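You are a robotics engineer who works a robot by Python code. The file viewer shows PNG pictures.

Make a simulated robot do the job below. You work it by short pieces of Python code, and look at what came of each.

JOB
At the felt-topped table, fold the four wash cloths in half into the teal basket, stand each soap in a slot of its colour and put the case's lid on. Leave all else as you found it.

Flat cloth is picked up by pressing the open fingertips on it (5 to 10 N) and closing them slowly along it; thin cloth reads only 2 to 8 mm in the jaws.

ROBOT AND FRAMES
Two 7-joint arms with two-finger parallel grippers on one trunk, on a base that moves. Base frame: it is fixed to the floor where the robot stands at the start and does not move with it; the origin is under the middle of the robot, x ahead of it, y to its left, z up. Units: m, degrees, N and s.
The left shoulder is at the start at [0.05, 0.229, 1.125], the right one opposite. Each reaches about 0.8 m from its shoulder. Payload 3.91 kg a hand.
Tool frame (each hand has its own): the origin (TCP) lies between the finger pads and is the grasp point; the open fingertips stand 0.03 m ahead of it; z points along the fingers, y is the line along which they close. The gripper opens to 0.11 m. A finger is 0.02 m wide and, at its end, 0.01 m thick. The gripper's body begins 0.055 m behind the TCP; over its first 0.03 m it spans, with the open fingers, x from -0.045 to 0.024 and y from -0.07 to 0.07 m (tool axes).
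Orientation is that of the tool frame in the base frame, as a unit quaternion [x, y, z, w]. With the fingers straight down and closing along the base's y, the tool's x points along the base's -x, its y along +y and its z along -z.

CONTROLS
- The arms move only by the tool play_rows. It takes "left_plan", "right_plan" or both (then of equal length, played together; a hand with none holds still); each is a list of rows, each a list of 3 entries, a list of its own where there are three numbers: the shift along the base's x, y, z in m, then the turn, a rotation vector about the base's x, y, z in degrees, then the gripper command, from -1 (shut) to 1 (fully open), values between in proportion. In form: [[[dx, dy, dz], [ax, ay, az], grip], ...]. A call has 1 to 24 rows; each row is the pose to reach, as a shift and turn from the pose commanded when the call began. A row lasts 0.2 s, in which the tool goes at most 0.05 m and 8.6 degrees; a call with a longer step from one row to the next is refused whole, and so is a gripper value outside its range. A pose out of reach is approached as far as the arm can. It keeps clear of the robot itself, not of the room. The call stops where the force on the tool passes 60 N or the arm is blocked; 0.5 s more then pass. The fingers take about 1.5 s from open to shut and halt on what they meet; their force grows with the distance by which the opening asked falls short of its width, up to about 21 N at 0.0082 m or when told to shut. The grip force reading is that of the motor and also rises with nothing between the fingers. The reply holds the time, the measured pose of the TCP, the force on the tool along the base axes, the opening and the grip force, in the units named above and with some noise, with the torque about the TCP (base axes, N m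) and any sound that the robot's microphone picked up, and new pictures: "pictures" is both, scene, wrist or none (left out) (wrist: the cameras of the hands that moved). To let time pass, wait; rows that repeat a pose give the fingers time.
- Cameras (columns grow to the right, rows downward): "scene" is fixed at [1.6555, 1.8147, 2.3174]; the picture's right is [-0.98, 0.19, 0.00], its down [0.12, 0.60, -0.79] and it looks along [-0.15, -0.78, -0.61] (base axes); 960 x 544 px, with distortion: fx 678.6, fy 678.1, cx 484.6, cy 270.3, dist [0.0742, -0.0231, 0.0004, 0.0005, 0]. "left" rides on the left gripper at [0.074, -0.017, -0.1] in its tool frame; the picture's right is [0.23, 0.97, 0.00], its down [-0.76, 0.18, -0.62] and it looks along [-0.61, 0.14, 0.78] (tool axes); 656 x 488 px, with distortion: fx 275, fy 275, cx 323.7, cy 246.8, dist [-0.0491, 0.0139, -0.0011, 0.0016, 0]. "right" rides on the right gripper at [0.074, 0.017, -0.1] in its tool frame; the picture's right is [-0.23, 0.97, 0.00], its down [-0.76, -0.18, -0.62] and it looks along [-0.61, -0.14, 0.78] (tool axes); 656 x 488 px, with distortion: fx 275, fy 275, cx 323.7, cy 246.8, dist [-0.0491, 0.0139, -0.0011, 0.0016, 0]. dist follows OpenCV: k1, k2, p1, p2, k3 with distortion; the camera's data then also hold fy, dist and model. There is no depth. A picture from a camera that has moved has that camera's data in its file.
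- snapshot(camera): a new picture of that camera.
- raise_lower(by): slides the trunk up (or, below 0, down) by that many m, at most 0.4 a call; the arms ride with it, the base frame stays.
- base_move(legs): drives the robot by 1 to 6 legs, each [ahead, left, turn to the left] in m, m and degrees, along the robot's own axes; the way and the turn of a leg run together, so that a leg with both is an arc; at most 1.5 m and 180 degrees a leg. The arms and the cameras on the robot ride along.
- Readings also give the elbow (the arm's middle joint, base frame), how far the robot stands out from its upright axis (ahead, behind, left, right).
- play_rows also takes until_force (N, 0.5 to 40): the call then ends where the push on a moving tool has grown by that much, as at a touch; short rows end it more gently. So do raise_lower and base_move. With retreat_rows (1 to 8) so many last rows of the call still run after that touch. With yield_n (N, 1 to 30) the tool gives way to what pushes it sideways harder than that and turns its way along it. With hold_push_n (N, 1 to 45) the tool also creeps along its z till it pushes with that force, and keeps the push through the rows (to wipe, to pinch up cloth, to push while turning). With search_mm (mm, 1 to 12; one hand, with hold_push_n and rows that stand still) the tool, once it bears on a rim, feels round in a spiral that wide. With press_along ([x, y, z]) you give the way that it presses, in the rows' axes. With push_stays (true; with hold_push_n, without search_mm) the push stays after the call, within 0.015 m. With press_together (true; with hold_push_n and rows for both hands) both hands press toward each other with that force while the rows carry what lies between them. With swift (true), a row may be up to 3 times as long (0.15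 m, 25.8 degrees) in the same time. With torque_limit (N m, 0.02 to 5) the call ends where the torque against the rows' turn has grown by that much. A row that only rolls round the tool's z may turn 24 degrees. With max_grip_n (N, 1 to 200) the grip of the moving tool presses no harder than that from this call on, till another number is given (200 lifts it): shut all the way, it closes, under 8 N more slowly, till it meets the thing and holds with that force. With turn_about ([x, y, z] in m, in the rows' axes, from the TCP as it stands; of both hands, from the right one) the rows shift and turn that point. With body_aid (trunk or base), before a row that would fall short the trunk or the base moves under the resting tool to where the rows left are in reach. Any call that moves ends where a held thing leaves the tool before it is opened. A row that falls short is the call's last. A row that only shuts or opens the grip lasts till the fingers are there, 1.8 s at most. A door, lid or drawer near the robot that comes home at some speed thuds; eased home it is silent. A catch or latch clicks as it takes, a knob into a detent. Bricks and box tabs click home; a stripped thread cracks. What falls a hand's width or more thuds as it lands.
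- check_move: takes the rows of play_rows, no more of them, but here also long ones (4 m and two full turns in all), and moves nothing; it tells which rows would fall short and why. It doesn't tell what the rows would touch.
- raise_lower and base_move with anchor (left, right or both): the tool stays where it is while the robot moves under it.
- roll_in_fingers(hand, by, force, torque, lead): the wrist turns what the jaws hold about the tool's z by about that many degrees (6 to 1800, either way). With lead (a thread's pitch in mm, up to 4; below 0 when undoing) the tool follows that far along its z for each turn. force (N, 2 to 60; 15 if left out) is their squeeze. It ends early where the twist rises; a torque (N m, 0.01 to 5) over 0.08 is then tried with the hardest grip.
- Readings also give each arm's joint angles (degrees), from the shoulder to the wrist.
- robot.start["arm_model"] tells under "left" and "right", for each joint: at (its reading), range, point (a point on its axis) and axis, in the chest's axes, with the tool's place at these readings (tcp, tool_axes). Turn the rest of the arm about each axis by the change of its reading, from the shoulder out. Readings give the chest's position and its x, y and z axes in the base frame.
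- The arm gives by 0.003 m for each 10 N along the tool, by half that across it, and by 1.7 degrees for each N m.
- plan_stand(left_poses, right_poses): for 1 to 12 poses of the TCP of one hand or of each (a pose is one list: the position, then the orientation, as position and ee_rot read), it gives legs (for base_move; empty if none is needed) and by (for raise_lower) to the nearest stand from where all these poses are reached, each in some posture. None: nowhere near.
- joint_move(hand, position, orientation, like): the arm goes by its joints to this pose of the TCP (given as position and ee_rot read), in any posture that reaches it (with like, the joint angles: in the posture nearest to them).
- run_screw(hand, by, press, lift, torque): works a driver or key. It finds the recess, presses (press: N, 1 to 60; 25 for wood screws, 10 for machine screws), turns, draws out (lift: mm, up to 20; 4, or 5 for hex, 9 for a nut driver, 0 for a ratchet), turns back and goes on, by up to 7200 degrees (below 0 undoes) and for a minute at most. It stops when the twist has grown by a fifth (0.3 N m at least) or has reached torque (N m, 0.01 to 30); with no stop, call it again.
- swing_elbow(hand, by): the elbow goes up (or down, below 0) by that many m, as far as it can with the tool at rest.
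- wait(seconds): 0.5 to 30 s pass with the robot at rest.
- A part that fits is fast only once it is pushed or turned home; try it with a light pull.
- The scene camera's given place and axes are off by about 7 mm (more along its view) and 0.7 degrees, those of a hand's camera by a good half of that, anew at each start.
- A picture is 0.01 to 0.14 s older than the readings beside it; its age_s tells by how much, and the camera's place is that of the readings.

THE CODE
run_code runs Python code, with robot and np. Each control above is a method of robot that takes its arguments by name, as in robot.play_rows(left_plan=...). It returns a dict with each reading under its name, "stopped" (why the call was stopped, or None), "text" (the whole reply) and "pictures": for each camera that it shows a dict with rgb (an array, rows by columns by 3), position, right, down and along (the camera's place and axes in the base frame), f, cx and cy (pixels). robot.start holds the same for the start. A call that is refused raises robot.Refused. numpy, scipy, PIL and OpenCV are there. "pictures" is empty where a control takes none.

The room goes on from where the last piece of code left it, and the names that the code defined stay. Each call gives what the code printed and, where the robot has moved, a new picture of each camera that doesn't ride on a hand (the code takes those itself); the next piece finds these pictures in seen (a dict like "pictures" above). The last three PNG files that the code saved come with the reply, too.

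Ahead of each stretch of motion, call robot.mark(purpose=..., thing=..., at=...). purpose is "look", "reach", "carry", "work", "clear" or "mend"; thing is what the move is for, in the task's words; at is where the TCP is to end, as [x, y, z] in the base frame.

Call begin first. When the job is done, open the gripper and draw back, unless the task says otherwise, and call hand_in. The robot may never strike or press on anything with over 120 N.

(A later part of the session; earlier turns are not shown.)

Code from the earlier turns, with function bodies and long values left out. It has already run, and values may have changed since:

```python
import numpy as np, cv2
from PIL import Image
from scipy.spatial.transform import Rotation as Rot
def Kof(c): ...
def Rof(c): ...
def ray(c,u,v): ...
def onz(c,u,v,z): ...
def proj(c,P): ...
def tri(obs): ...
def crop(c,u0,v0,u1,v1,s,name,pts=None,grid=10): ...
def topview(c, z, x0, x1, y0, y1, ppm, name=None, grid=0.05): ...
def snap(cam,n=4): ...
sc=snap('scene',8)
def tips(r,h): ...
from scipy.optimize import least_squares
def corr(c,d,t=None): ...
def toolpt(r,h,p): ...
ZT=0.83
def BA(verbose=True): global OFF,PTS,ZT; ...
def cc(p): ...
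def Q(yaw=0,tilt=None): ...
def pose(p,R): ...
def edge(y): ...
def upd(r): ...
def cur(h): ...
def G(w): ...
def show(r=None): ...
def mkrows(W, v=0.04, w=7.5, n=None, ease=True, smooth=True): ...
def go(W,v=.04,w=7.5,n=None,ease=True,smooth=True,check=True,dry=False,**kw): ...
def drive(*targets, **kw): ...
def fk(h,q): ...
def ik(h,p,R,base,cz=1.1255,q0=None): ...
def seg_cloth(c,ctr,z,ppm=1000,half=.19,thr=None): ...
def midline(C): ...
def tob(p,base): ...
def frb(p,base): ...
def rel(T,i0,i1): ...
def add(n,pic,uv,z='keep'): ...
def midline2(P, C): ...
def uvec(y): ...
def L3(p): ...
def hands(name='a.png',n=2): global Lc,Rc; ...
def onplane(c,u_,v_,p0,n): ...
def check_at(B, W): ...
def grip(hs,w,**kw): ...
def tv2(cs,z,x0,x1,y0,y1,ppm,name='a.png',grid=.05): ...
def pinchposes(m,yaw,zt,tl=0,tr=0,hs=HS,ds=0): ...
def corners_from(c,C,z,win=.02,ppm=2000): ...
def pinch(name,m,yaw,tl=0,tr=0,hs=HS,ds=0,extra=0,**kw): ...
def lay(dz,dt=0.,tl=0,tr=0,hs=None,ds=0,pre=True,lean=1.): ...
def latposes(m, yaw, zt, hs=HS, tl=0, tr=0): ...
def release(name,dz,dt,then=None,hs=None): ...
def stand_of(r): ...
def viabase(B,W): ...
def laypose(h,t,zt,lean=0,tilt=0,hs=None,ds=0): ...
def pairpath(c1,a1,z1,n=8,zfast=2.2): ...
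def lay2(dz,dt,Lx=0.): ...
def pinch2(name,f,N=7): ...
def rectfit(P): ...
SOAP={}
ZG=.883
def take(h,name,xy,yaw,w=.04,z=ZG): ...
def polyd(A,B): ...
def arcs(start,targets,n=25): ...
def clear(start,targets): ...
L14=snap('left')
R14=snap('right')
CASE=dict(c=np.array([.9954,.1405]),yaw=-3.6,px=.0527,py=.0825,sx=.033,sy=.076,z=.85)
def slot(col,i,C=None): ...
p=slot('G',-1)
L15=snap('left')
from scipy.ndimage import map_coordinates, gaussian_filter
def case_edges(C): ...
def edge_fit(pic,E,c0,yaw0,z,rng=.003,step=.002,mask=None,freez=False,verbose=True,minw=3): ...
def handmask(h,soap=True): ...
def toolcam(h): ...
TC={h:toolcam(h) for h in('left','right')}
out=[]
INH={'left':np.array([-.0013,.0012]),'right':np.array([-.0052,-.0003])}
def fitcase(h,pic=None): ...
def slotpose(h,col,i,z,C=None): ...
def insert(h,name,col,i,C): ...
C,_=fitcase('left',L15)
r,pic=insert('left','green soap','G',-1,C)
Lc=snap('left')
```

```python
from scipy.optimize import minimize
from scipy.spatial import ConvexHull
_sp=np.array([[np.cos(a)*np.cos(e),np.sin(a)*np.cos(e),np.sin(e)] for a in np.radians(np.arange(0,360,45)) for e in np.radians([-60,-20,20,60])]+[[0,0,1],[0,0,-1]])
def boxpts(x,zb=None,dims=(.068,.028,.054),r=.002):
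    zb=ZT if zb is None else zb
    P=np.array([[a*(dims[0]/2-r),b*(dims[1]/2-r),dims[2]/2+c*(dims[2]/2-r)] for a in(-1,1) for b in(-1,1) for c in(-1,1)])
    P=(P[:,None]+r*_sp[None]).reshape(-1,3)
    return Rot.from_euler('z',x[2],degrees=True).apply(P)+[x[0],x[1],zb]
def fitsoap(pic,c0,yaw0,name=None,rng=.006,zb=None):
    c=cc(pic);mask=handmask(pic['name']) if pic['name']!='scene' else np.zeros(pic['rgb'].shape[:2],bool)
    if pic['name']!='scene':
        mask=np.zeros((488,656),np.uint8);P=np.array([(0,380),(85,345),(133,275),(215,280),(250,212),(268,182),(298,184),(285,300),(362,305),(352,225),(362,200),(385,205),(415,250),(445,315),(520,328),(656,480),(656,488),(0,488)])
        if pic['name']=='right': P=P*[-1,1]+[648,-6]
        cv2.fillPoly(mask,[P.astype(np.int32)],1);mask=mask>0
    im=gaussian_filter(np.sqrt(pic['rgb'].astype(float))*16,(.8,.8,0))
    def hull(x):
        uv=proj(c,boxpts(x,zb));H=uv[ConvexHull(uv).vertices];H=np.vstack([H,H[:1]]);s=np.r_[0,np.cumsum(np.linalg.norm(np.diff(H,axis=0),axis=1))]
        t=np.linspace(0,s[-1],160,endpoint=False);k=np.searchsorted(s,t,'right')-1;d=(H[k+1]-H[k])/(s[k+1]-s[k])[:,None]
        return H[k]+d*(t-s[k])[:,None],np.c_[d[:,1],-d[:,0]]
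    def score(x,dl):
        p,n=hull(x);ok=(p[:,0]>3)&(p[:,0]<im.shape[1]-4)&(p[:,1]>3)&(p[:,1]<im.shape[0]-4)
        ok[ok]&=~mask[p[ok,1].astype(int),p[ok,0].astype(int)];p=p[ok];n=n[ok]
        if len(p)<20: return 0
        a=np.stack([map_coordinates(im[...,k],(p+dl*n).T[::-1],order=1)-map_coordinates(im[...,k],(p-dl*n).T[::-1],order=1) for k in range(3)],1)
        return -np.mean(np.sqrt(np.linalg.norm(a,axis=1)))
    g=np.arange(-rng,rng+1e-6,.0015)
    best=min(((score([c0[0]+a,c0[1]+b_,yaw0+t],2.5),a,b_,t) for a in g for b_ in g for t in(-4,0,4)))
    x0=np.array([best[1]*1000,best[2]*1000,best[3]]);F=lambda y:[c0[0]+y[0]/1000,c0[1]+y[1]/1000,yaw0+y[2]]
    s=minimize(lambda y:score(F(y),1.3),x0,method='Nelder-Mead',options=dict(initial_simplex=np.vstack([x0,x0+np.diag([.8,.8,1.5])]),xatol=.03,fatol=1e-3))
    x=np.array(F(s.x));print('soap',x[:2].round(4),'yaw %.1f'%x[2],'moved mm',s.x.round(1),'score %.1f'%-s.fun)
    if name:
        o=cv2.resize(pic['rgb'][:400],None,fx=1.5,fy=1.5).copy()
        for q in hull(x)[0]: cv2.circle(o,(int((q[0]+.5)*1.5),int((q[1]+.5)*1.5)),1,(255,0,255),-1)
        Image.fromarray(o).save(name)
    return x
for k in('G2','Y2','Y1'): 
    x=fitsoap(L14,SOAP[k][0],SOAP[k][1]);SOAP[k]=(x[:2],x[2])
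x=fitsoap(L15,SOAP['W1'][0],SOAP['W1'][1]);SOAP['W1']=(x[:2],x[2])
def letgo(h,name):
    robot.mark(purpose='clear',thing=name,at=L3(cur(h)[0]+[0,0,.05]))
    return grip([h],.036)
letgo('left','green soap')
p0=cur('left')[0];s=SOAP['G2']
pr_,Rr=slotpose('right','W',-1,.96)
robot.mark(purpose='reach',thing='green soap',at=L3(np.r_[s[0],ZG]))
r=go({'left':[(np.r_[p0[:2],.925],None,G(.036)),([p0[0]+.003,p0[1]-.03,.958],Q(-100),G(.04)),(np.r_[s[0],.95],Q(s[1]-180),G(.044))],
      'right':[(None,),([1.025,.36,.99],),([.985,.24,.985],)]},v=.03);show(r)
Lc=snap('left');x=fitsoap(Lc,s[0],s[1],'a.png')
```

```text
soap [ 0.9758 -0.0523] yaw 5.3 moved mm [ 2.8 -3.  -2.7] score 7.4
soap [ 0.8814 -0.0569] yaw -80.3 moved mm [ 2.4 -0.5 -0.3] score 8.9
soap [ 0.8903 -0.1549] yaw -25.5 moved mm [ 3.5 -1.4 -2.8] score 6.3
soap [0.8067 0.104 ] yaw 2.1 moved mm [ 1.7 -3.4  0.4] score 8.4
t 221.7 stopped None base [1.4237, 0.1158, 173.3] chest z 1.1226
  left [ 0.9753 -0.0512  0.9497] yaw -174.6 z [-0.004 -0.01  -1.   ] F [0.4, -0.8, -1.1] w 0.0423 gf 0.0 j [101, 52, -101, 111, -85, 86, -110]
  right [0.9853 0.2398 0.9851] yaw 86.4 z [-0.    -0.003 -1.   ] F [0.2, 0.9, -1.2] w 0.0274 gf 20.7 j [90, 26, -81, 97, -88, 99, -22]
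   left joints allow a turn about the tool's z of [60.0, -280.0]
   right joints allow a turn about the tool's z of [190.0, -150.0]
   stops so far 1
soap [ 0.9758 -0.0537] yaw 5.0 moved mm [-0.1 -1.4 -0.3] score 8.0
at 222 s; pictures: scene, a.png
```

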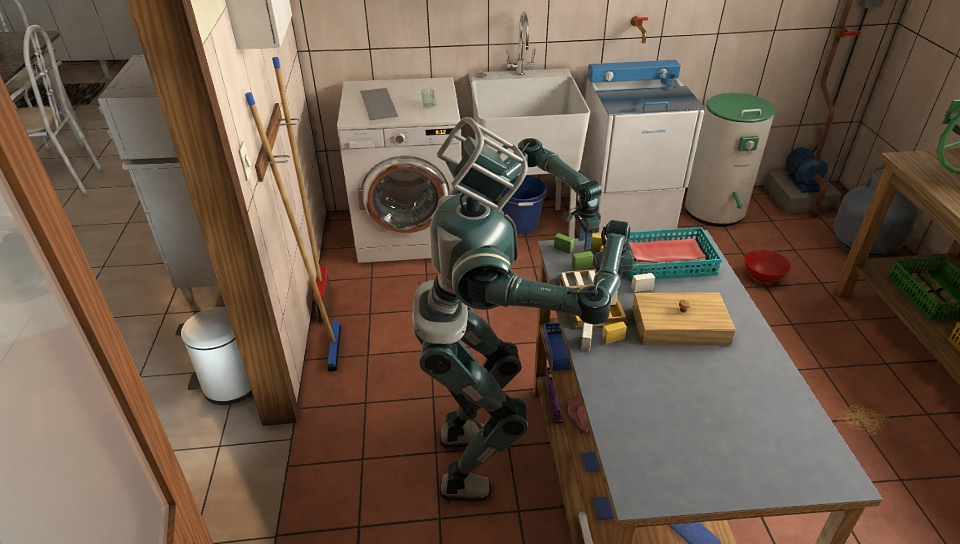

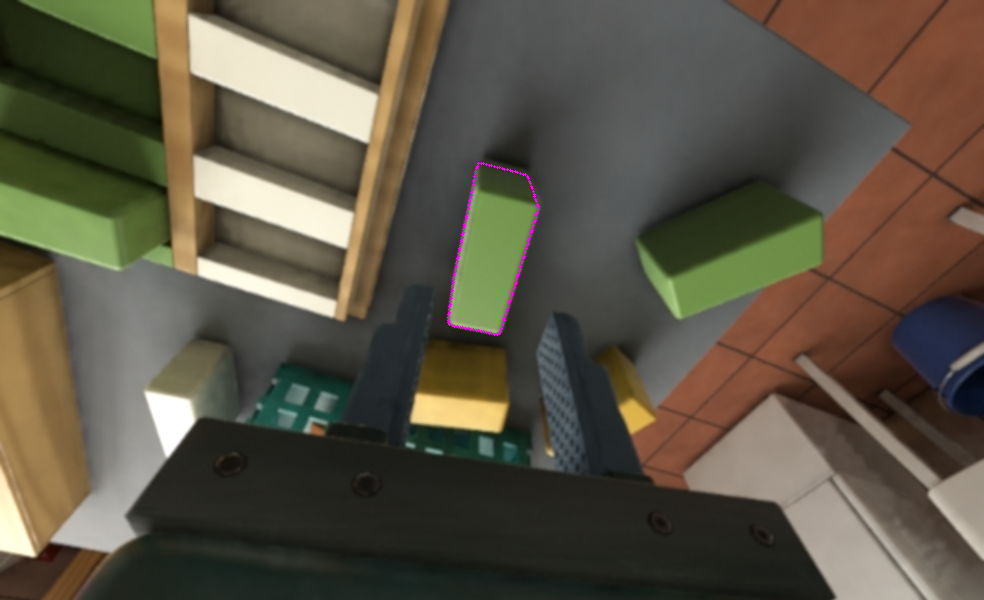

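```python
def inhand(h,pred,name=None):
    pic=snap(h,3);c=dict(TC[h]);c['rgb']=pic['rgb']
    zb=cur(h)[0][2]-ZT
    im=topview(c,zb,.02,.045,-.008,.008,10000,grid=0).astype(float).mean(1)
    im2=topview(c,zb-.054,-.048,-.02,-.006,.006,10000,grid=0).astype(float).mean(1)
    g=np.linalg.norm(im[8:]-im[:-8],axis=1);xs=.045-(np.arange(len(g))+4.5)/10000;k=np.abs(xs-(pred+.034))<.003;xf=xs[k][g[k].argmax()]
    g=np.linalg.norm(im2[8:]-im2[:-8],axis=1);xs=-.02-(np.arange(len(g))+4.5)/10000;k=np.abs(xs-(pred-.034))<.003;xb=xs[k][g[k].argmax()]
    est=np.median([pred,xf-.0338,xb+.034]);print('in hand: pred %.4f front %.4f back %.4f'%(pred,xf-.0338,xb+.034))
    INH[h][0]=est
def pick(h,name,x,flip,w=.044):
    yaw=x[2]+flip
    r=take(h,name,x[:2],yaw,w=w)
    assert not r['stopped'] and .025<r[h+'_width']<.030,'grip'
    P,R=cur(h);pred=R.inv().apply(np.r_[x[:2],P[2]]-P)[0];inhand(h,pred);return r
def insert(h,name,col,i,C=None):
    if C is None: C,_=fitcase(h)
    p,R=slotpose(h,col,i,.9205,C)
    assert np.linalg.norm(C['c']-CASE['c'])<.004,'case moved'
    robot.mark(purpose='carry',thing=name,at=L3(np.r_[p[:2],.895]))
    r=go({h:[(p+[0,0,.012],R),(p,R)]},v=.014)
    C2,pic=fitcase(h);p2,R=slotpose(h,col,i,.9205,C2);e=p2[:2]-cur(h)[0][:2];print('off mm',(e*1000).round(1))
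    assert np.abs(e).max()<.004,'off'
    r=go({h:[(np.r_[p2[:2],.917],R),(np.r_[p2[:2],.891],R)]},v=.006,ease=False,until_force=4)
    print(h,'end',r[h+'_position'],r[h+'_wrist_force'])
    assert r[h+'_position'][2]<.899,'not down'
    return r
x1=fitsoap(Lc,SOAP['G1'][0]+[.003,-.002],SOAP['G1'][1]);SOAP['G1']=(x1[:2],x1[2])
pick('left','green soap',x,-180)
p0=cur('left')[0];pr_,Rr=slotpose('right','W',-1,.96)
robot.mark(purpose='carry',thing='white soap',at=L3(np.r_[pr_[:2],.895]))
r=go({'left':[(np.r_[p0[:2],.935],),([p0[0]+.005,-.09,.965],),([.99,-.15,.97],)],'right':[([.98,.225,.985],),([.96,.16,.975],),(pr_,Rr)]},v=.025);show(r)
r=insert('right','white soap','W',-1)
hands()
```

```text
soap [ 1.0143 -0.1678] yaw -44.1 moved mm [ 0.2 -2.7  1. ] score 5.6
t 224.1 stopped None base [1.4237, 0.1157, 173.3] chest z 1.1223
  left [ 0.9751 -0.0544  0.8827] yaw -174.8 z [ 0.002  0.006 -1.   ] F [0.1, -0.2, -0.8] w 0.0276 gf 21.0 j [95, 52, -105, 110, -91, 78, -110]
  right [0.9853 0.2398 0.985 ] yaw 86.4 z [-0.    -0.003 -1.   ] F [0.3, 0.2, -1.0] w 0.0274 gf 21.3 j [90, 26, -81, 97, -88, 99, -22]
   left_mean force [0.03, -0.56, -0.99]
   right_mean force [0.25, 0.44, -1.04]
   left joints allow a turn about the tool's z of [60.0, -280.0]
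   stops so far 1
in hand: pred 0.0007 front 0.0006 back 0.0002
t 226.8 stopped None base [1.4237, 0.1158, 173.3] chest z 1.1224
  left [ 0.9902 -0.1498  0.9703] yaw -174.8 z [ 0.004  0.008 -1.   ] F [0.1, -0.2, -2.2] w 0.0276 gf 21.1 j [105, 70, -100, 114, -83, 91, -124]
  right [0.9396 0.0491 0.9599] yaw 86.4 z [-0.003 -0.003 -1.   ] F [0.2, 0.1, -1.0] w 0.0274 gf 20.8 j [90, -11, -85, 58, -92, 94, -24]
   left joints allow a turn about the tool's z of [40.0, -290.0]
   right joints allow a turn about the tool's z of [190.0, -140.0]
   stops so far 1
fit [0.9988 0.1358] yaw -3.19 scale 1.0000 n 237 med res mm 0.21
fit [0.9986 0.1362] yaw -2.91 scale 1.0000 n 233 med res mm 0.22
off mm [0.  0.4]
STOPPED stopped in row 5 (right hand): the force on the tool changed by as much as was asked; the commanded pose now lies on the row's line, as far along as the tool got
right end [0.9416, 0.0482, 0.8961] [-0.4, 0.4, 0.2]
at 230 s; pictures: scene, a.png
```

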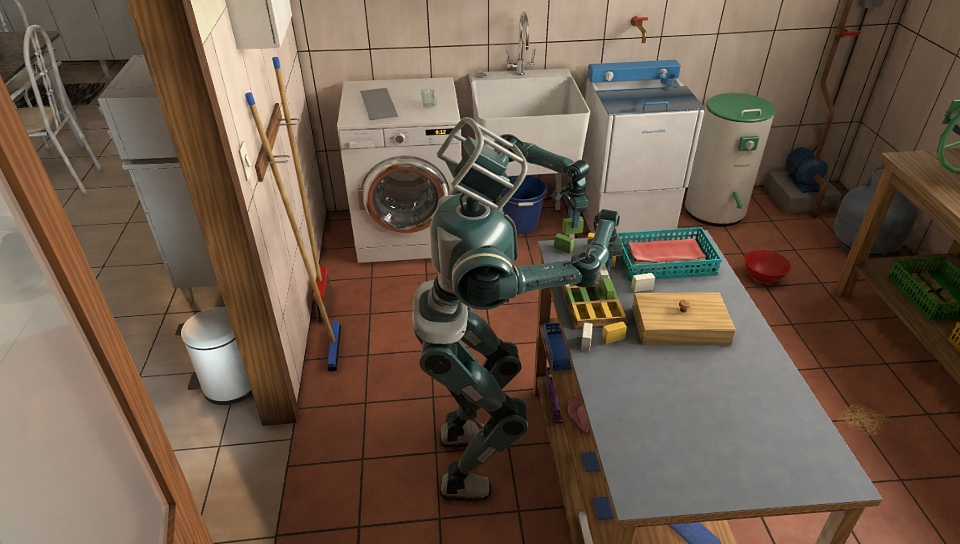

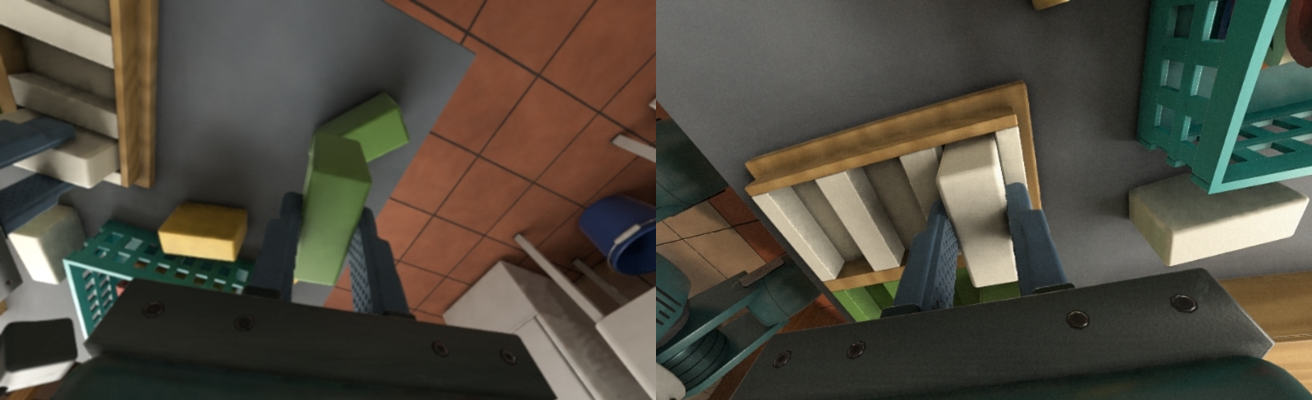

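```python
letgo('right','white soap')
p0=cur('right')[0];s=SOAP['Y3'];sy=np.array(s[0])+[.003,-.004]
pl_,Rl=slotpose('left','G',0,.96)
robot.mark(purpose='reach',thing='yellow soap',at=L3(np.r_[sy,ZG]))
r=go({'right':[(np.r_[p0[:2],.928],None,G(.036)),([p0[0]+.008,.11,.965],Q(80),G(.04)),([.975,.27,.965],Q(40),G(.046)),(np.r_[sy,.95],Q(s[1]),G(.046))],
      'left':[(None,),([.99,-.14,.972],Q(-165)),([.993,.0,.972],Q(-125)),(pl_,Rl)]},v=.032);show(r)
Rc=snap('right');xY3=fitsoap(Rc,sy,s[1],'b.png')
x1=fitsoap(Rc,np.array(SOAP['W3'][0])+[.003,-.004],SOAP['W3'][1]);SOAP['W3']=(x1[:2],x1[2])
r=insert('left','green soap','G',0)
hands()
```

```text
t 234.0 stopped None base [1.4238, 0.1157, 173.3] chest z 1.1215
  left [0.9965 0.1362 0.9605] yaw -93.6 z [ 0.     0.003 -1.   ] F [0.1, -0.4, -1.6] w 0.0276 gf 21.0 j [103, 20, -100, 98, -79, 83, -10]
  right [0.9868 0.3291 0.9501] yaw 9.3 z [ 0.    -0.002 -1.   ] F [0.1, -0.2, 0.2] w 0.0467 gf 0.1 j [87, 40, -83, 102, -91, 96, 46]
   left joints allow a turn about the tool's z of [160.0, -210.0]
   right joints allow a turn about the tool's z of [120.0, -210.0]
   stops so far 1
soap [0.9871 0.3281] yaw 10.1 moved mm [ 0.4 -0.6  0.9] score 9.6
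soap [1.0764 0.329 ] yaw 69.7 moved mm [ 1.  -1.7  0.8] score 10.9
fit [0.997  0.1372] yaw -3.26 scale 1.0000 n 373 med res mm 0.35
fit [0.9968 0.1374] yaw -3.38 scale 1.0000 n 348 med res mm 0.22
off mm [0.2 0.2]
STOPPED stopped in row 5 (left hand): the force on the tool changed by as much as was asked; the commanded pose now lies on the row's line, as far along as the tool got
left end [0.9951, 0.1374, 0.8951] [-0.3, -0.2, 0.7]
at 237 s; pictures: scene, b.png, a.png
```

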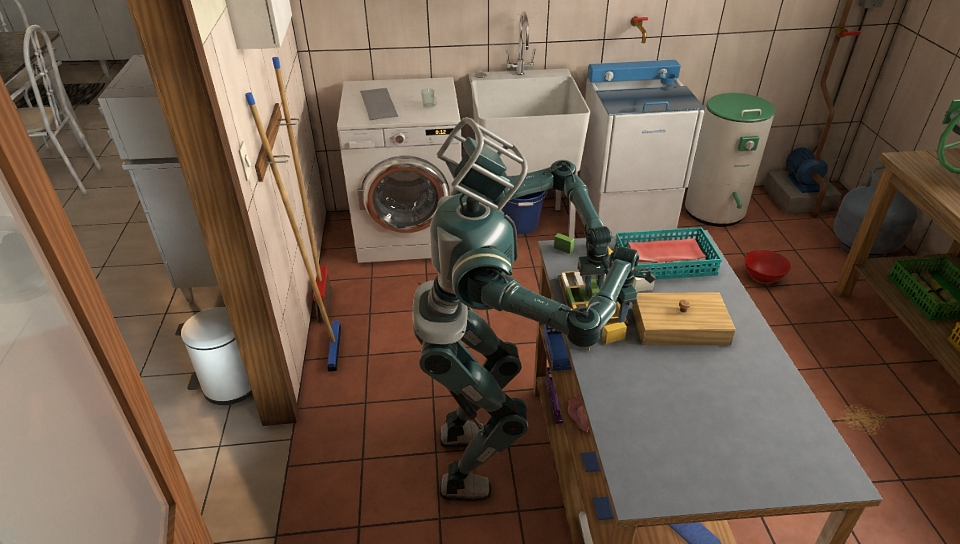

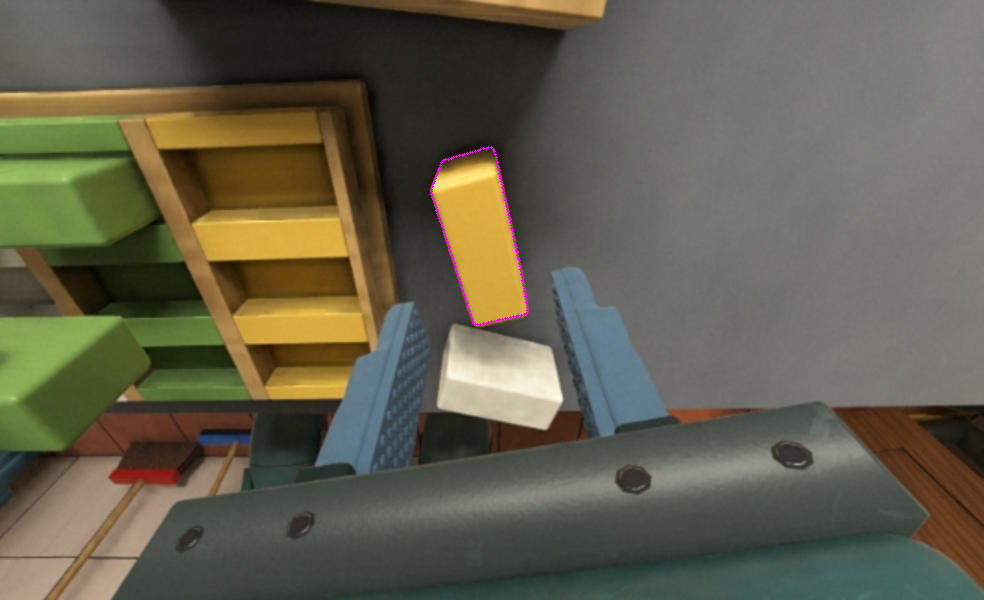

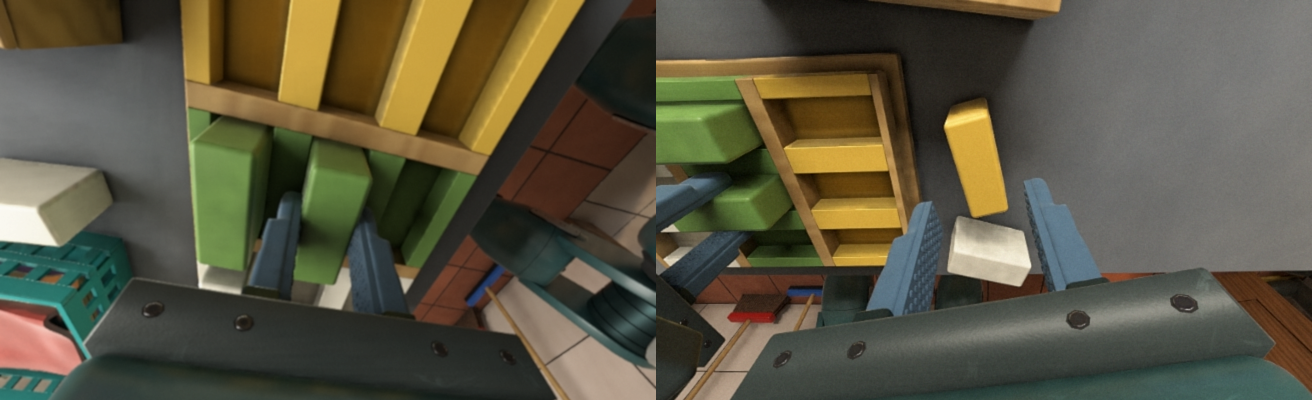

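```python
def closeon(h,x):
    r=grip([h],0);print(h,'w',r[h+'_width'],'gf',r[h+'_gripper_force'],r[h+'_position'])
    assert .025<r[h+'_width']<.030,'grip'
    P,R=cur(h);inhand(h,R.inv().apply(np.r_[x[:2],P[2]]-P)[0])
letgo('left','green soap')
p0=cur('left')[0];s=SOAP['G1'];x=xY3
robot.mark(purpose='reach',thing='yellow soap and green soap',at=L3(np.r_[x[:2],ZG]))
r=go({'left':[(np.r_[p0[:2],.928],None,G(.036)),([p0[0]+.003,.09,.962],Q(-88),G(.04)),([1.01,-.1,.962],Q(-55),G(.046)),(np.r_[s[0],.95],Q(s[1]),G(.046))],
      'right':[(np.r_[x[:2],.945],Q(x[2])),(np.r_[x[:2],.935],),(np.r_[x[:2],.897],),(np.r_[x[:2],ZG],)]},v=.032)
assert not r['stopped']
closeon('right',x)
Lc=snap('left');x=fitsoap(Lc,s[0],s[1],'b.png')
x1=fitsoap(Lc,SOAP['Y1'][0],SOAP['Y1'][1])
p0=cur('right')[0];pr_,Rr=slotpose('right','Y',-1,.96)
robot.mark(purpose='carry',thing='yellow soap',at=L3(np.r_[pr_[:2],.895]))
r=go({'right':[(np.r_[p0[:2],.94],),([p0[0]-.015,.295,.965],Q(35)),(pr_,Rr)],
      'left':[(np.r_[x[:2],.93],Q(x[2])),(np.r_[x[:2],.91],),(np.r_[x[:2],ZG],)]},v=.025)
assert not r['stopped']
closeon('left',x)
r=insert('right','yellow soap','Y',-1)
hands()
```

```text
right w 0.0276 gf 21.2 [0.9871, 0.3276, 0.8828]
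in hand: pred -0.0001 front 0.0003 back -0.0004
soap [ 1.0133 -0.1662] yaw -44.5 moved mm [-1.   1.6 -0.3] score 6.9
soap [ 0.8916 -0.1558] yaw -25.7 moved mm [ 1.3 -0.8 -0.2] score 7.6
left w 0.0276 gf 21.0 [1.0125, -0.1661, 0.8833]
in hand: pred -0.0006 front -0.0003 back -0.0003
fit [0.9992 0.1366] yaw -3.15 scale 1.0000 n 329 med res mm 0.21
fit [0.9993 0.1366] yaw -3.20 scale 1.0000 n 303 med res mm 0.20
off mm [0.5 0.1]
STOPPED stopped in row 5 (right hand): the force on the tool changed by as much as was asked; the commanded pose now lies on the row's line, as far along as the tool got
right end [0.9521, 0.2254, 0.8948] [-0.2, 0.0, 0.4]
at 249 s; pictures: scene, b.png, a.png
```

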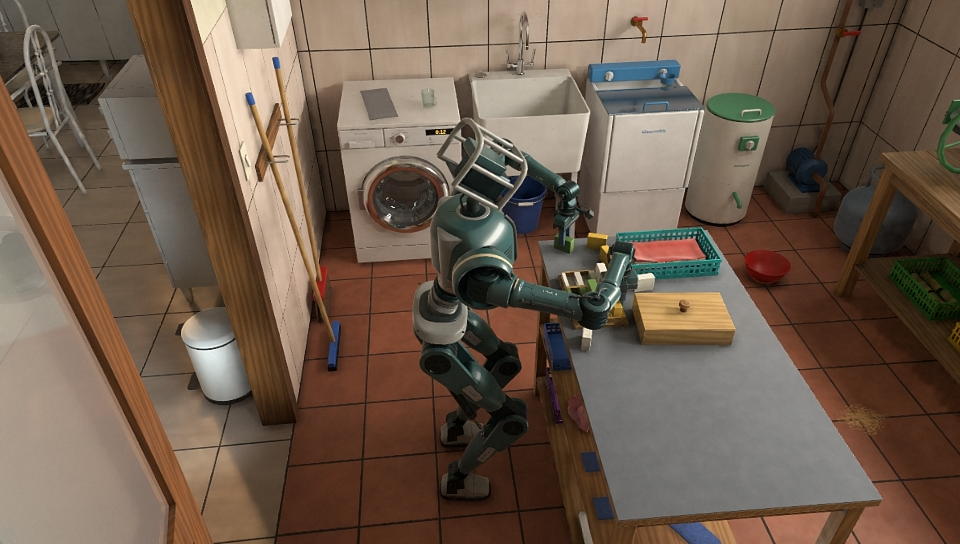

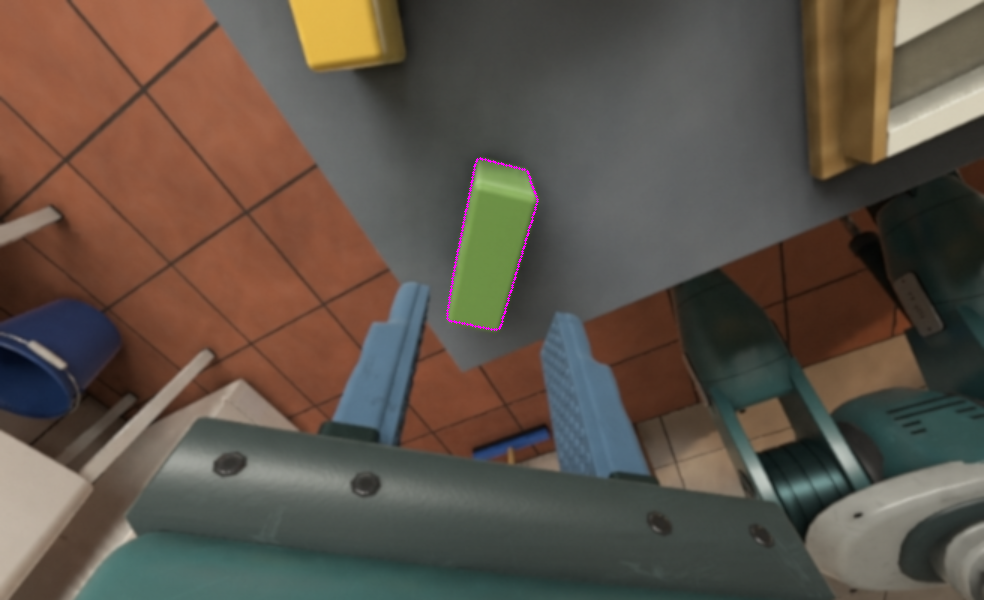

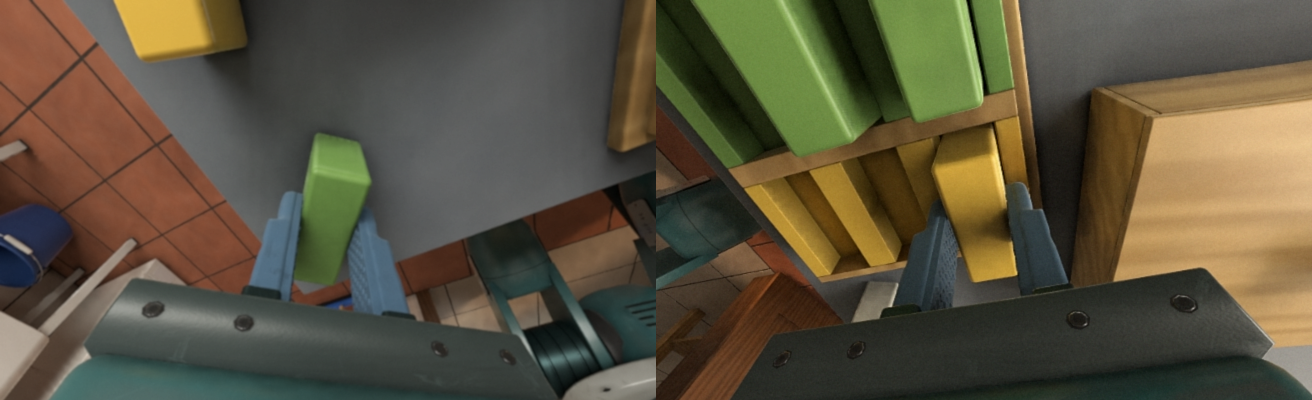

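```python
SOAP['Y1']=(x1[:2],x1[2])
letgo('right','yellow soap')
p0=cur('right')[0];q0=cur('left')[0];s=SOAP['W3'];pl_,Rl=slotpose('left','G',1,.96)
robot.mark(purpose='carry',thing='green soap',at=L3(np.r_[pl_[:2],.895]))
r=go({'right':[(np.r_[p0[:2],.928],None,G(.036)),([p0[0]+.03,.26,.962],Q(83),G(.04)),([1.06,.34,.965],Q(73),G(.046)),([1.082,.352,.96],Q(s[1]),G(.046))],
      'left':[(np.r_[q0[:2],.925],),([q0[0]+.005,-.125,.968],Q(-55)),([1.04,.04,.972],Q(-85)),(pl_,Rl)]},v=.032)
assert not r['stopped']
Rc=snap('right');xW3=fitsoap(Rc,s[0],s[1],'b.png')
r=insert('left','green soap','G',1)
hands()
```

```text
soap [1.0763 0.3303] yaw 69.7 moved mm [-0.   1.3  0. ] score 10.3
fit [0.9974 0.1369] yaw -3.08 scale 1.0000 n 297 med res mm 0.20
fit [0.9976 0.1373] yaw -3.13 scale 1.0000 n 259 med res mm 0.18
off mm [0.6 0.5]
STOPPED stopped in row 5 (left hand): the force on the tool changed by as much as was asked; the commanded pose now lies on the row's line, as far along as the tool got
left end [1.0485, 0.1348, 0.8955] [0.1, -0.4, 0.5]
at 256 s; pictures: scene, b.png, a.png
```

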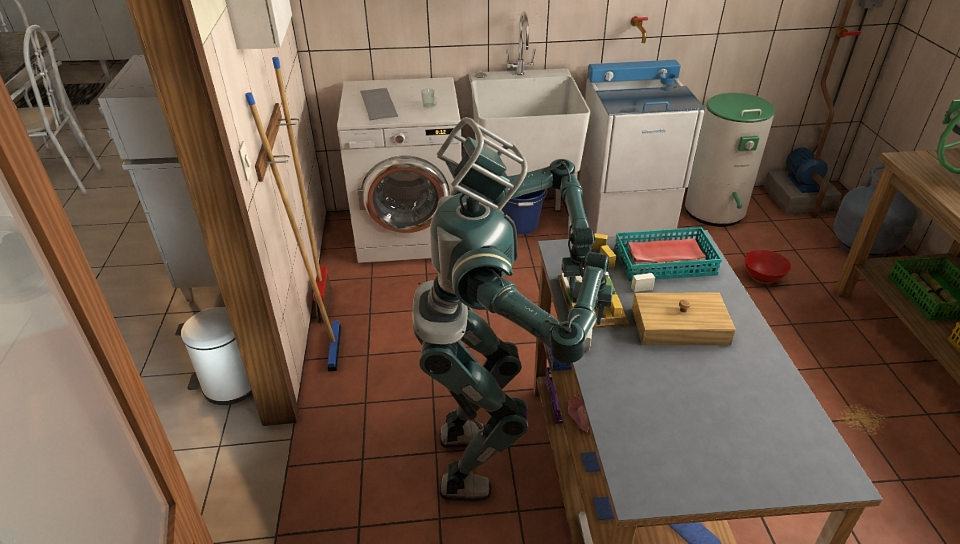

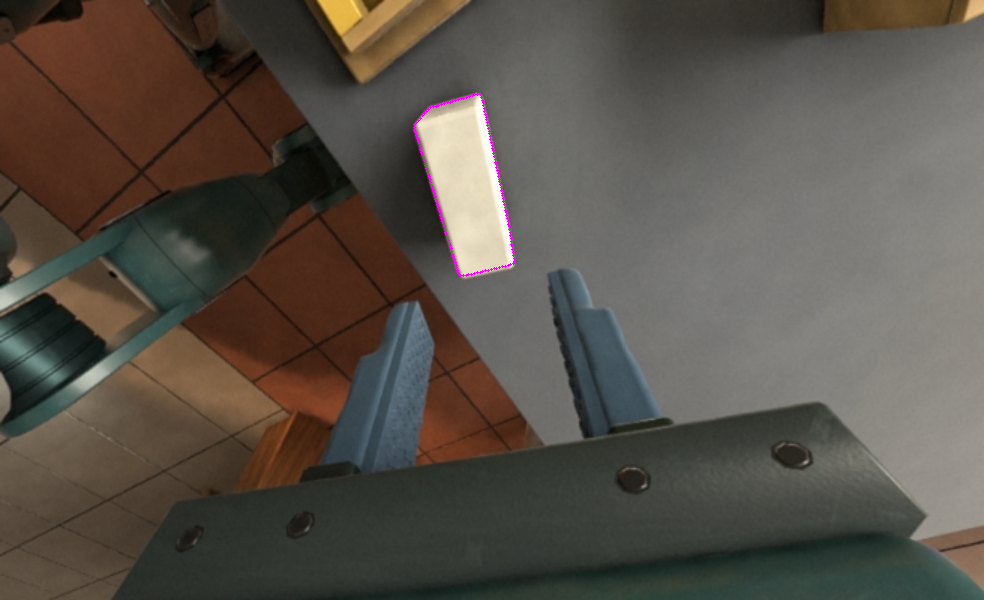

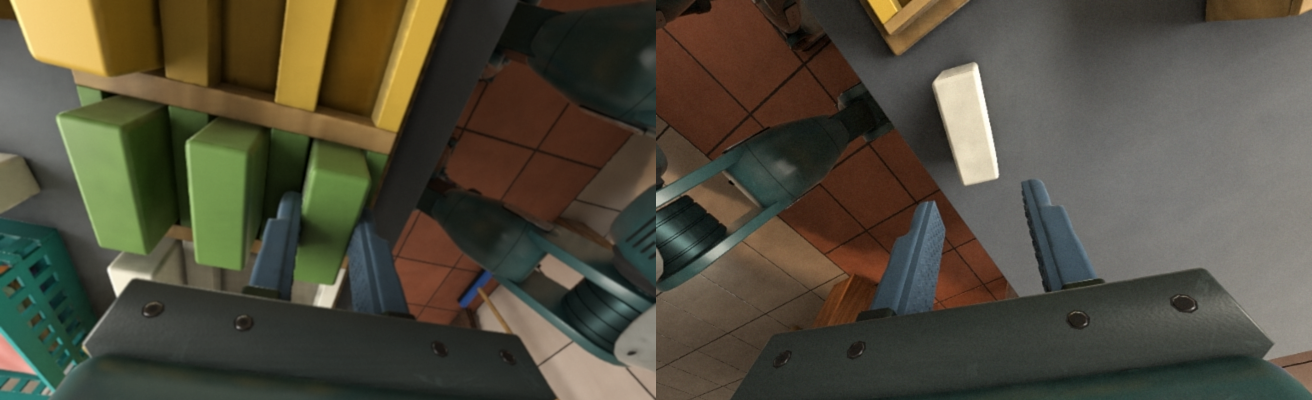

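```python
letgo('left','green soap')
p0=cur('left')[0];s=SOAP['Y1'];x=xW3
robot.mark(purpose='reach',thing='white soap and yellow soap',at=L3(np.r_[x[:2],ZG]))
r=go({'left':[(np.r_[p0[:2],.928],None,G(.036)),([p0[0]-.02,.09,.962],Q(-86),G(.04)),([.925,-.1,.965],Q(-42),G(.046)),(np.r_[s[0],.955],Q(s[1]),G(.046))],
      'right':[(None,),(np.r_[x[:2]+[.003,.012],.95],Q(x[2])),(np.r_[x[:2],.905],),(np.r_[x[:2],ZG],)]},v=.032)
assert not r['stopped']
closeon('right',x)
Lc=snap('left');x=fitsoap(Lc,s[0],s[1],'b.png')
p0=cur('right')[0];pr_,Rr=slotpose('right','W',0,.965)
robot.mark(purpose='carry',thing='white soap',at=L3(np.r_[pr_[:2],.895]))
r=go({'right':[(np.r_[p0[:2],.935],),([p0[0]-.015,.29,.972],Q(74)),([1.01,.11,.975],Q(84)),(pr_,Rr)],
      'left':[(np.r_[x[:2],.94],Q(x[2])),(np.r_[x[:2],.925],),(np.r_[x[:2],.895],),(np.r_[x[:2],ZG],)]},v=.028)
assert not r['stopped']
closeon('left',x)
r=insert('right','white soap','W',0)
hands()
```

```text
right w 0.0276 gf 21.0 [1.0758, 0.3301, 0.8831]
in hand: pred -0.0003 front -0.0006 back -0.0014
soap [ 0.8892 -0.156 ] yaw -25.8 moved mm [-2.4 -0.2 -0.1] score 8.7
left w 0.0276 gf 21.0 [0.8884, -0.1557, 0.8829]
in hand: pred -0.0008 front -0.0001 back -0.0000
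fit [0.9978 0.1372] yaw -2.28 scale 1.0000 n 171 med res mm 0.31
fit [0.9995 0.137 ] yaw -3.01 scale 1.0000 n 184 med res mm 0.30
off mm [0.  0.1]
STOPPED stopped in row 5 (right hand): the force on the tool changed by as much as was asked; the commanded pose now lies on the row's line, as far along as the tool got
right end [0.9944, 0.0505, 0.8947] [0.2, 0.4, 0.5]
at 268 s; pictures: scene, b.png, a.png
```

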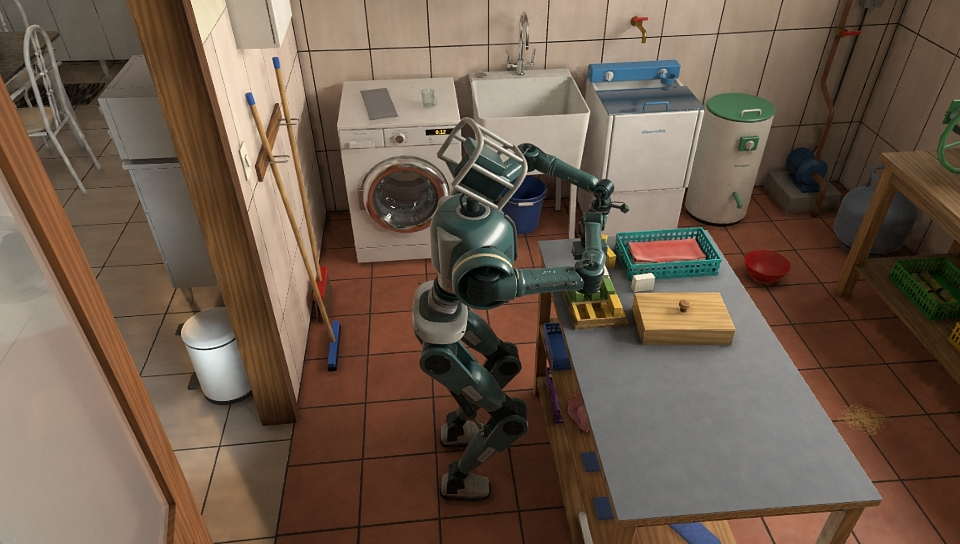

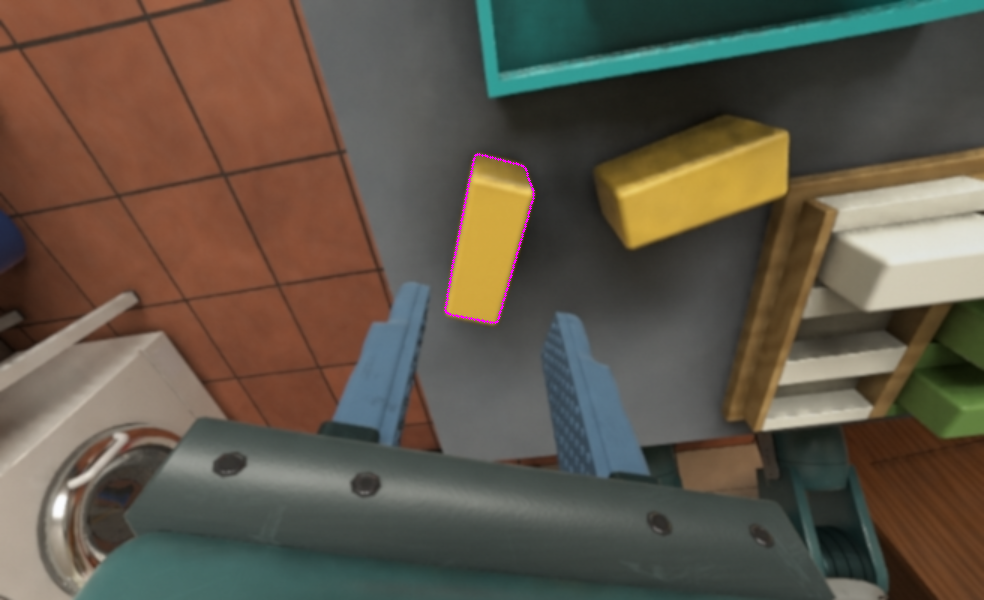

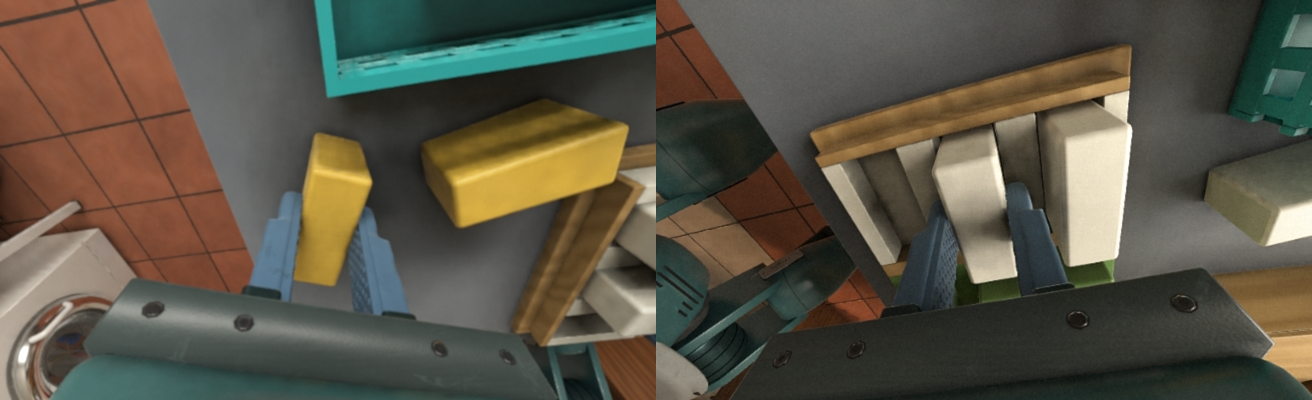

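```python
letgo('right','white soap')
p0=cur('right')[0];q0=cur('left')[0];pl_,Rl=slotpose('left','Y',0,.965)
robot.mark(purpose='carry',thing='yellow soap',at=L3(np.r_[pl_[:2],.895]))
r=go({'right':[(np.r_[p0[:2],.928],None,G(.036)),([p0[0]-.01,.11,.97],Q(85),G(.04)),([.93,.35,1.0],Q(82),G(.055)),([.9,.44,1.01],Q(80.7),G(.06))],
      'left':[(np.r_[q0[:2],.92],),([q0[0]+.012,-.135,.968],Q(-35)),([.975,.08,.975],Q(-80)),(pl_,Rl)]},v=.034)
assert not r['stopped'];show(r)
r=insert('left','yellow soap','Y',0)
hands()
print('shelf',[onz(cc(sc),*uv,.11).round(3).tolist() for uv in[(537,326),(557,440),(580,543)]])
```

```text
t 272.5 stopped None base [1.4238, 0.1157, 173.3] chest z 1.1212
  left [1.0014 0.2232 0.9654] yaw -93.5 z [ 0.003 -0.    -1.   ] F [0.0, -0.2, -1.1] w 0.0274 gf 21.2 j [100, 4, -96, 84, -79, 86, -8]
  right [0.8998 0.4401 1.0101] yaw 80.9 z [ 0.004 -0.005 -1.   ] F [0.0, 0.0, 0.0] w 0.0596 gf 0.0 j [93, 38, -80, 72, -91, 102, -54]
   left joints allow a turn about the tool's z of [160.0, -210.0]
   right joints allow a turn about the tool's z of [220.0, -110.0]
   stops so far 1
fit [0.9967 0.1362] yaw -3.38 scale 1.0000 n 192 med res mm 0.37
fit [0.9952 0.1365] yaw -3.91 scale 1.0000 n 173 med res mm 0.36
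off mm [-0.7  0.3]
STOPPED stopped in row 5 (left hand): the force on the tool changed by as much as was asked; the commanded pose now lies on the row's line, as far along as the tool got
left end [1.0002, 0.2224, 0.8946] [0.0, 0.2, 0.7]
shelf [[0.994, -0.51, 0.11], [1.072, 0.155, 0.11], [1.107, 0.591, 0.11]]
at 276 s; pictures: scene, a.png
```

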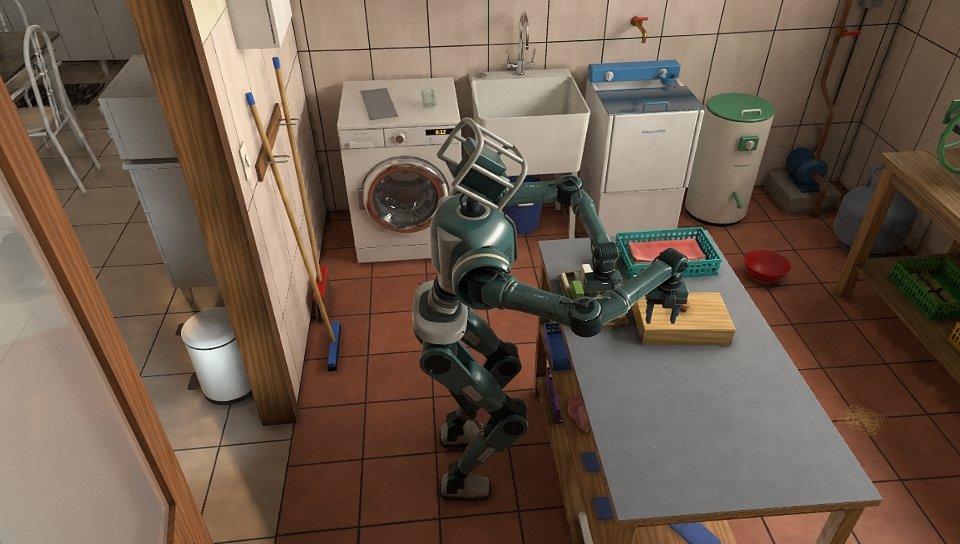

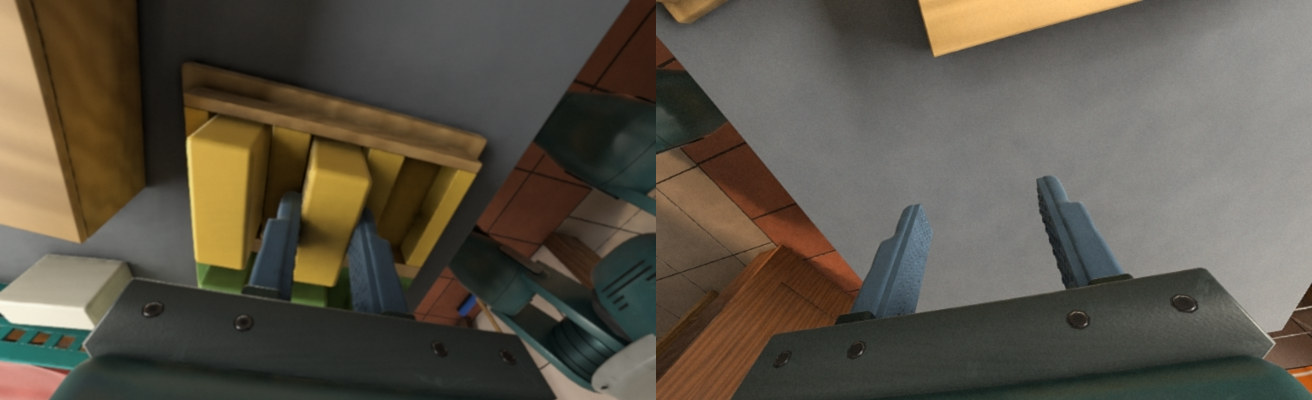

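```python
CL_=dict(CASE);CL_['c']=np.array([.997,.137]);CL_['yaw']=-3.35
def insert2(h,name,col,i,C):
    C1,_=fitcase(h);d=slot(col,i,C1)-slot(col,i,C);print('seen off',(d*1000).round(1))
    assert np.abs(d).max()<.003,'case moved?'
    p,R=slotpose(h,col,i,.9205,C)
    robot.mark(purpose='carry',thing=name,at=L3(np.r_[p[:2],.895]))
    r=go({h:[(p+[0,0,.012],R),(p,R)]},v=.014)
    r=go({h:[(np.r_[p[:2],.917],R),(np.r_[p[:2],.891],R)]},v=.006,ease=False,until_force=4)
    print(h,'end',r[h+'_position'],r[h+'_wrist_force'])
    assert r[h+'_position'][2]<.899,'not down'
    return r
letgo('left','yellow soap')
p0=cur('left')[0];s=SOAP['Y2']
robot.mark(purpose='reach',thing='yellow soap',at=L3(np.r_[s[0],ZG]))
r=go({'left':[(np.r_[p0[:2],.928],None,G(.036)),([p0[0]-.02,.175,.96],Q(-92),G(.038)),([.9,-.01,.96],Q(-82),G(.042)),(np.r_[s[0],.95],Q(s[1]),G(.042))]},v=.036)
Lc=snap('left');x=fitsoap(Lc,s[0],s[1],'b.png')
pick('left','yellow soap',x,0,w=.042)
p0=cur('left')[0];pl_,Rl=slotpose('left','Y',1,.965,CL_)
robot.mark(purpose='carry',thing='yellow soap',at=L3(np.r_[pl_[:2],.895]))
r=go({'left':[(np.r_[p0[:2],.93],),([p0[0]+.02,-.035,.972],Q(-82)),([1.02,.165,.975],Q(-92)),(pl_,Rl)]},v=.034)
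assert not r['stopped'];show(r)
r=insert2('left','yellow soap','Y',1,CL_)
hands()
```

```text
soap [ 0.8811 -0.0581] yaw -80.7 moved mm [-0.3 -1.2 -0.4] score 9.0
t 281.6 stopped None base [1.4237, 0.1157, 173.3] chest z 1.1209
  left [ 0.8809 -0.0578  0.8836] yaw -80.5 z [-0.005 -0.006 -1.   ] F [-0.4, 0.5, 0.1] w 0.0276 gf 20.4 j [92, 42, -102, 86, -88, 80, -30]
  right [0.8995 0.4401 1.01  ] yaw 80.9 z [ 0.003 -0.003 -1.   ] F [-0.1, 0.4, -0.2] w 0.0596 gf 0.1 j [93, 38, -80, 72, -91, 102, -54]
   left_mean force [-0.2, 0.39, 0.29]
   right_mean force [-0.03, 0.26, -0.15]
   left joints allow a turn about the tool's z of [140.0, -200.0]
   stops so far 1
in hand: pred -0.0003 front -0.0003 back -0.0005
t 284.8 stopped None base [1.4237, 0.1157, 173.3] chest z 1.1213
  left [1.0528 0.2203 0.9651] yaw -93.4 z [ 0.004 -0.002 -1.   ] F [-0.3, -0.2, -1.1] w 0.0274 gf 20.9 j [101, 6, -95, 95, -79, 85, 2]
  right [0.8995 0.4399 1.01  ] yaw 80.9 z [ 0.003 -0.003 -1.   ] F [-0.1, -0.1, -0.2] w 0.0596 gf 0.0 j [93, 38, -80, 72, -91, 102, -54]
   left joints allow a turn about the tool's z of [170.0, -210.0]
   stops so far 1
fit [0.9955 0.1374] yaw -4.36 scale 1.0000 n 178 med res mm 0.39
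seen off [-0.  -0.6]
STOPPED stopped in row 5 (left hand): the force on the tool changed by as much as was asked; the commanded pose now lies on the row's line, as far along as the tool got
left end [1.0528, 0.2202, 0.8951] [-0.1, 0.0, 0.6]
at 288 s; pictures: scene, b.png, a.png
```

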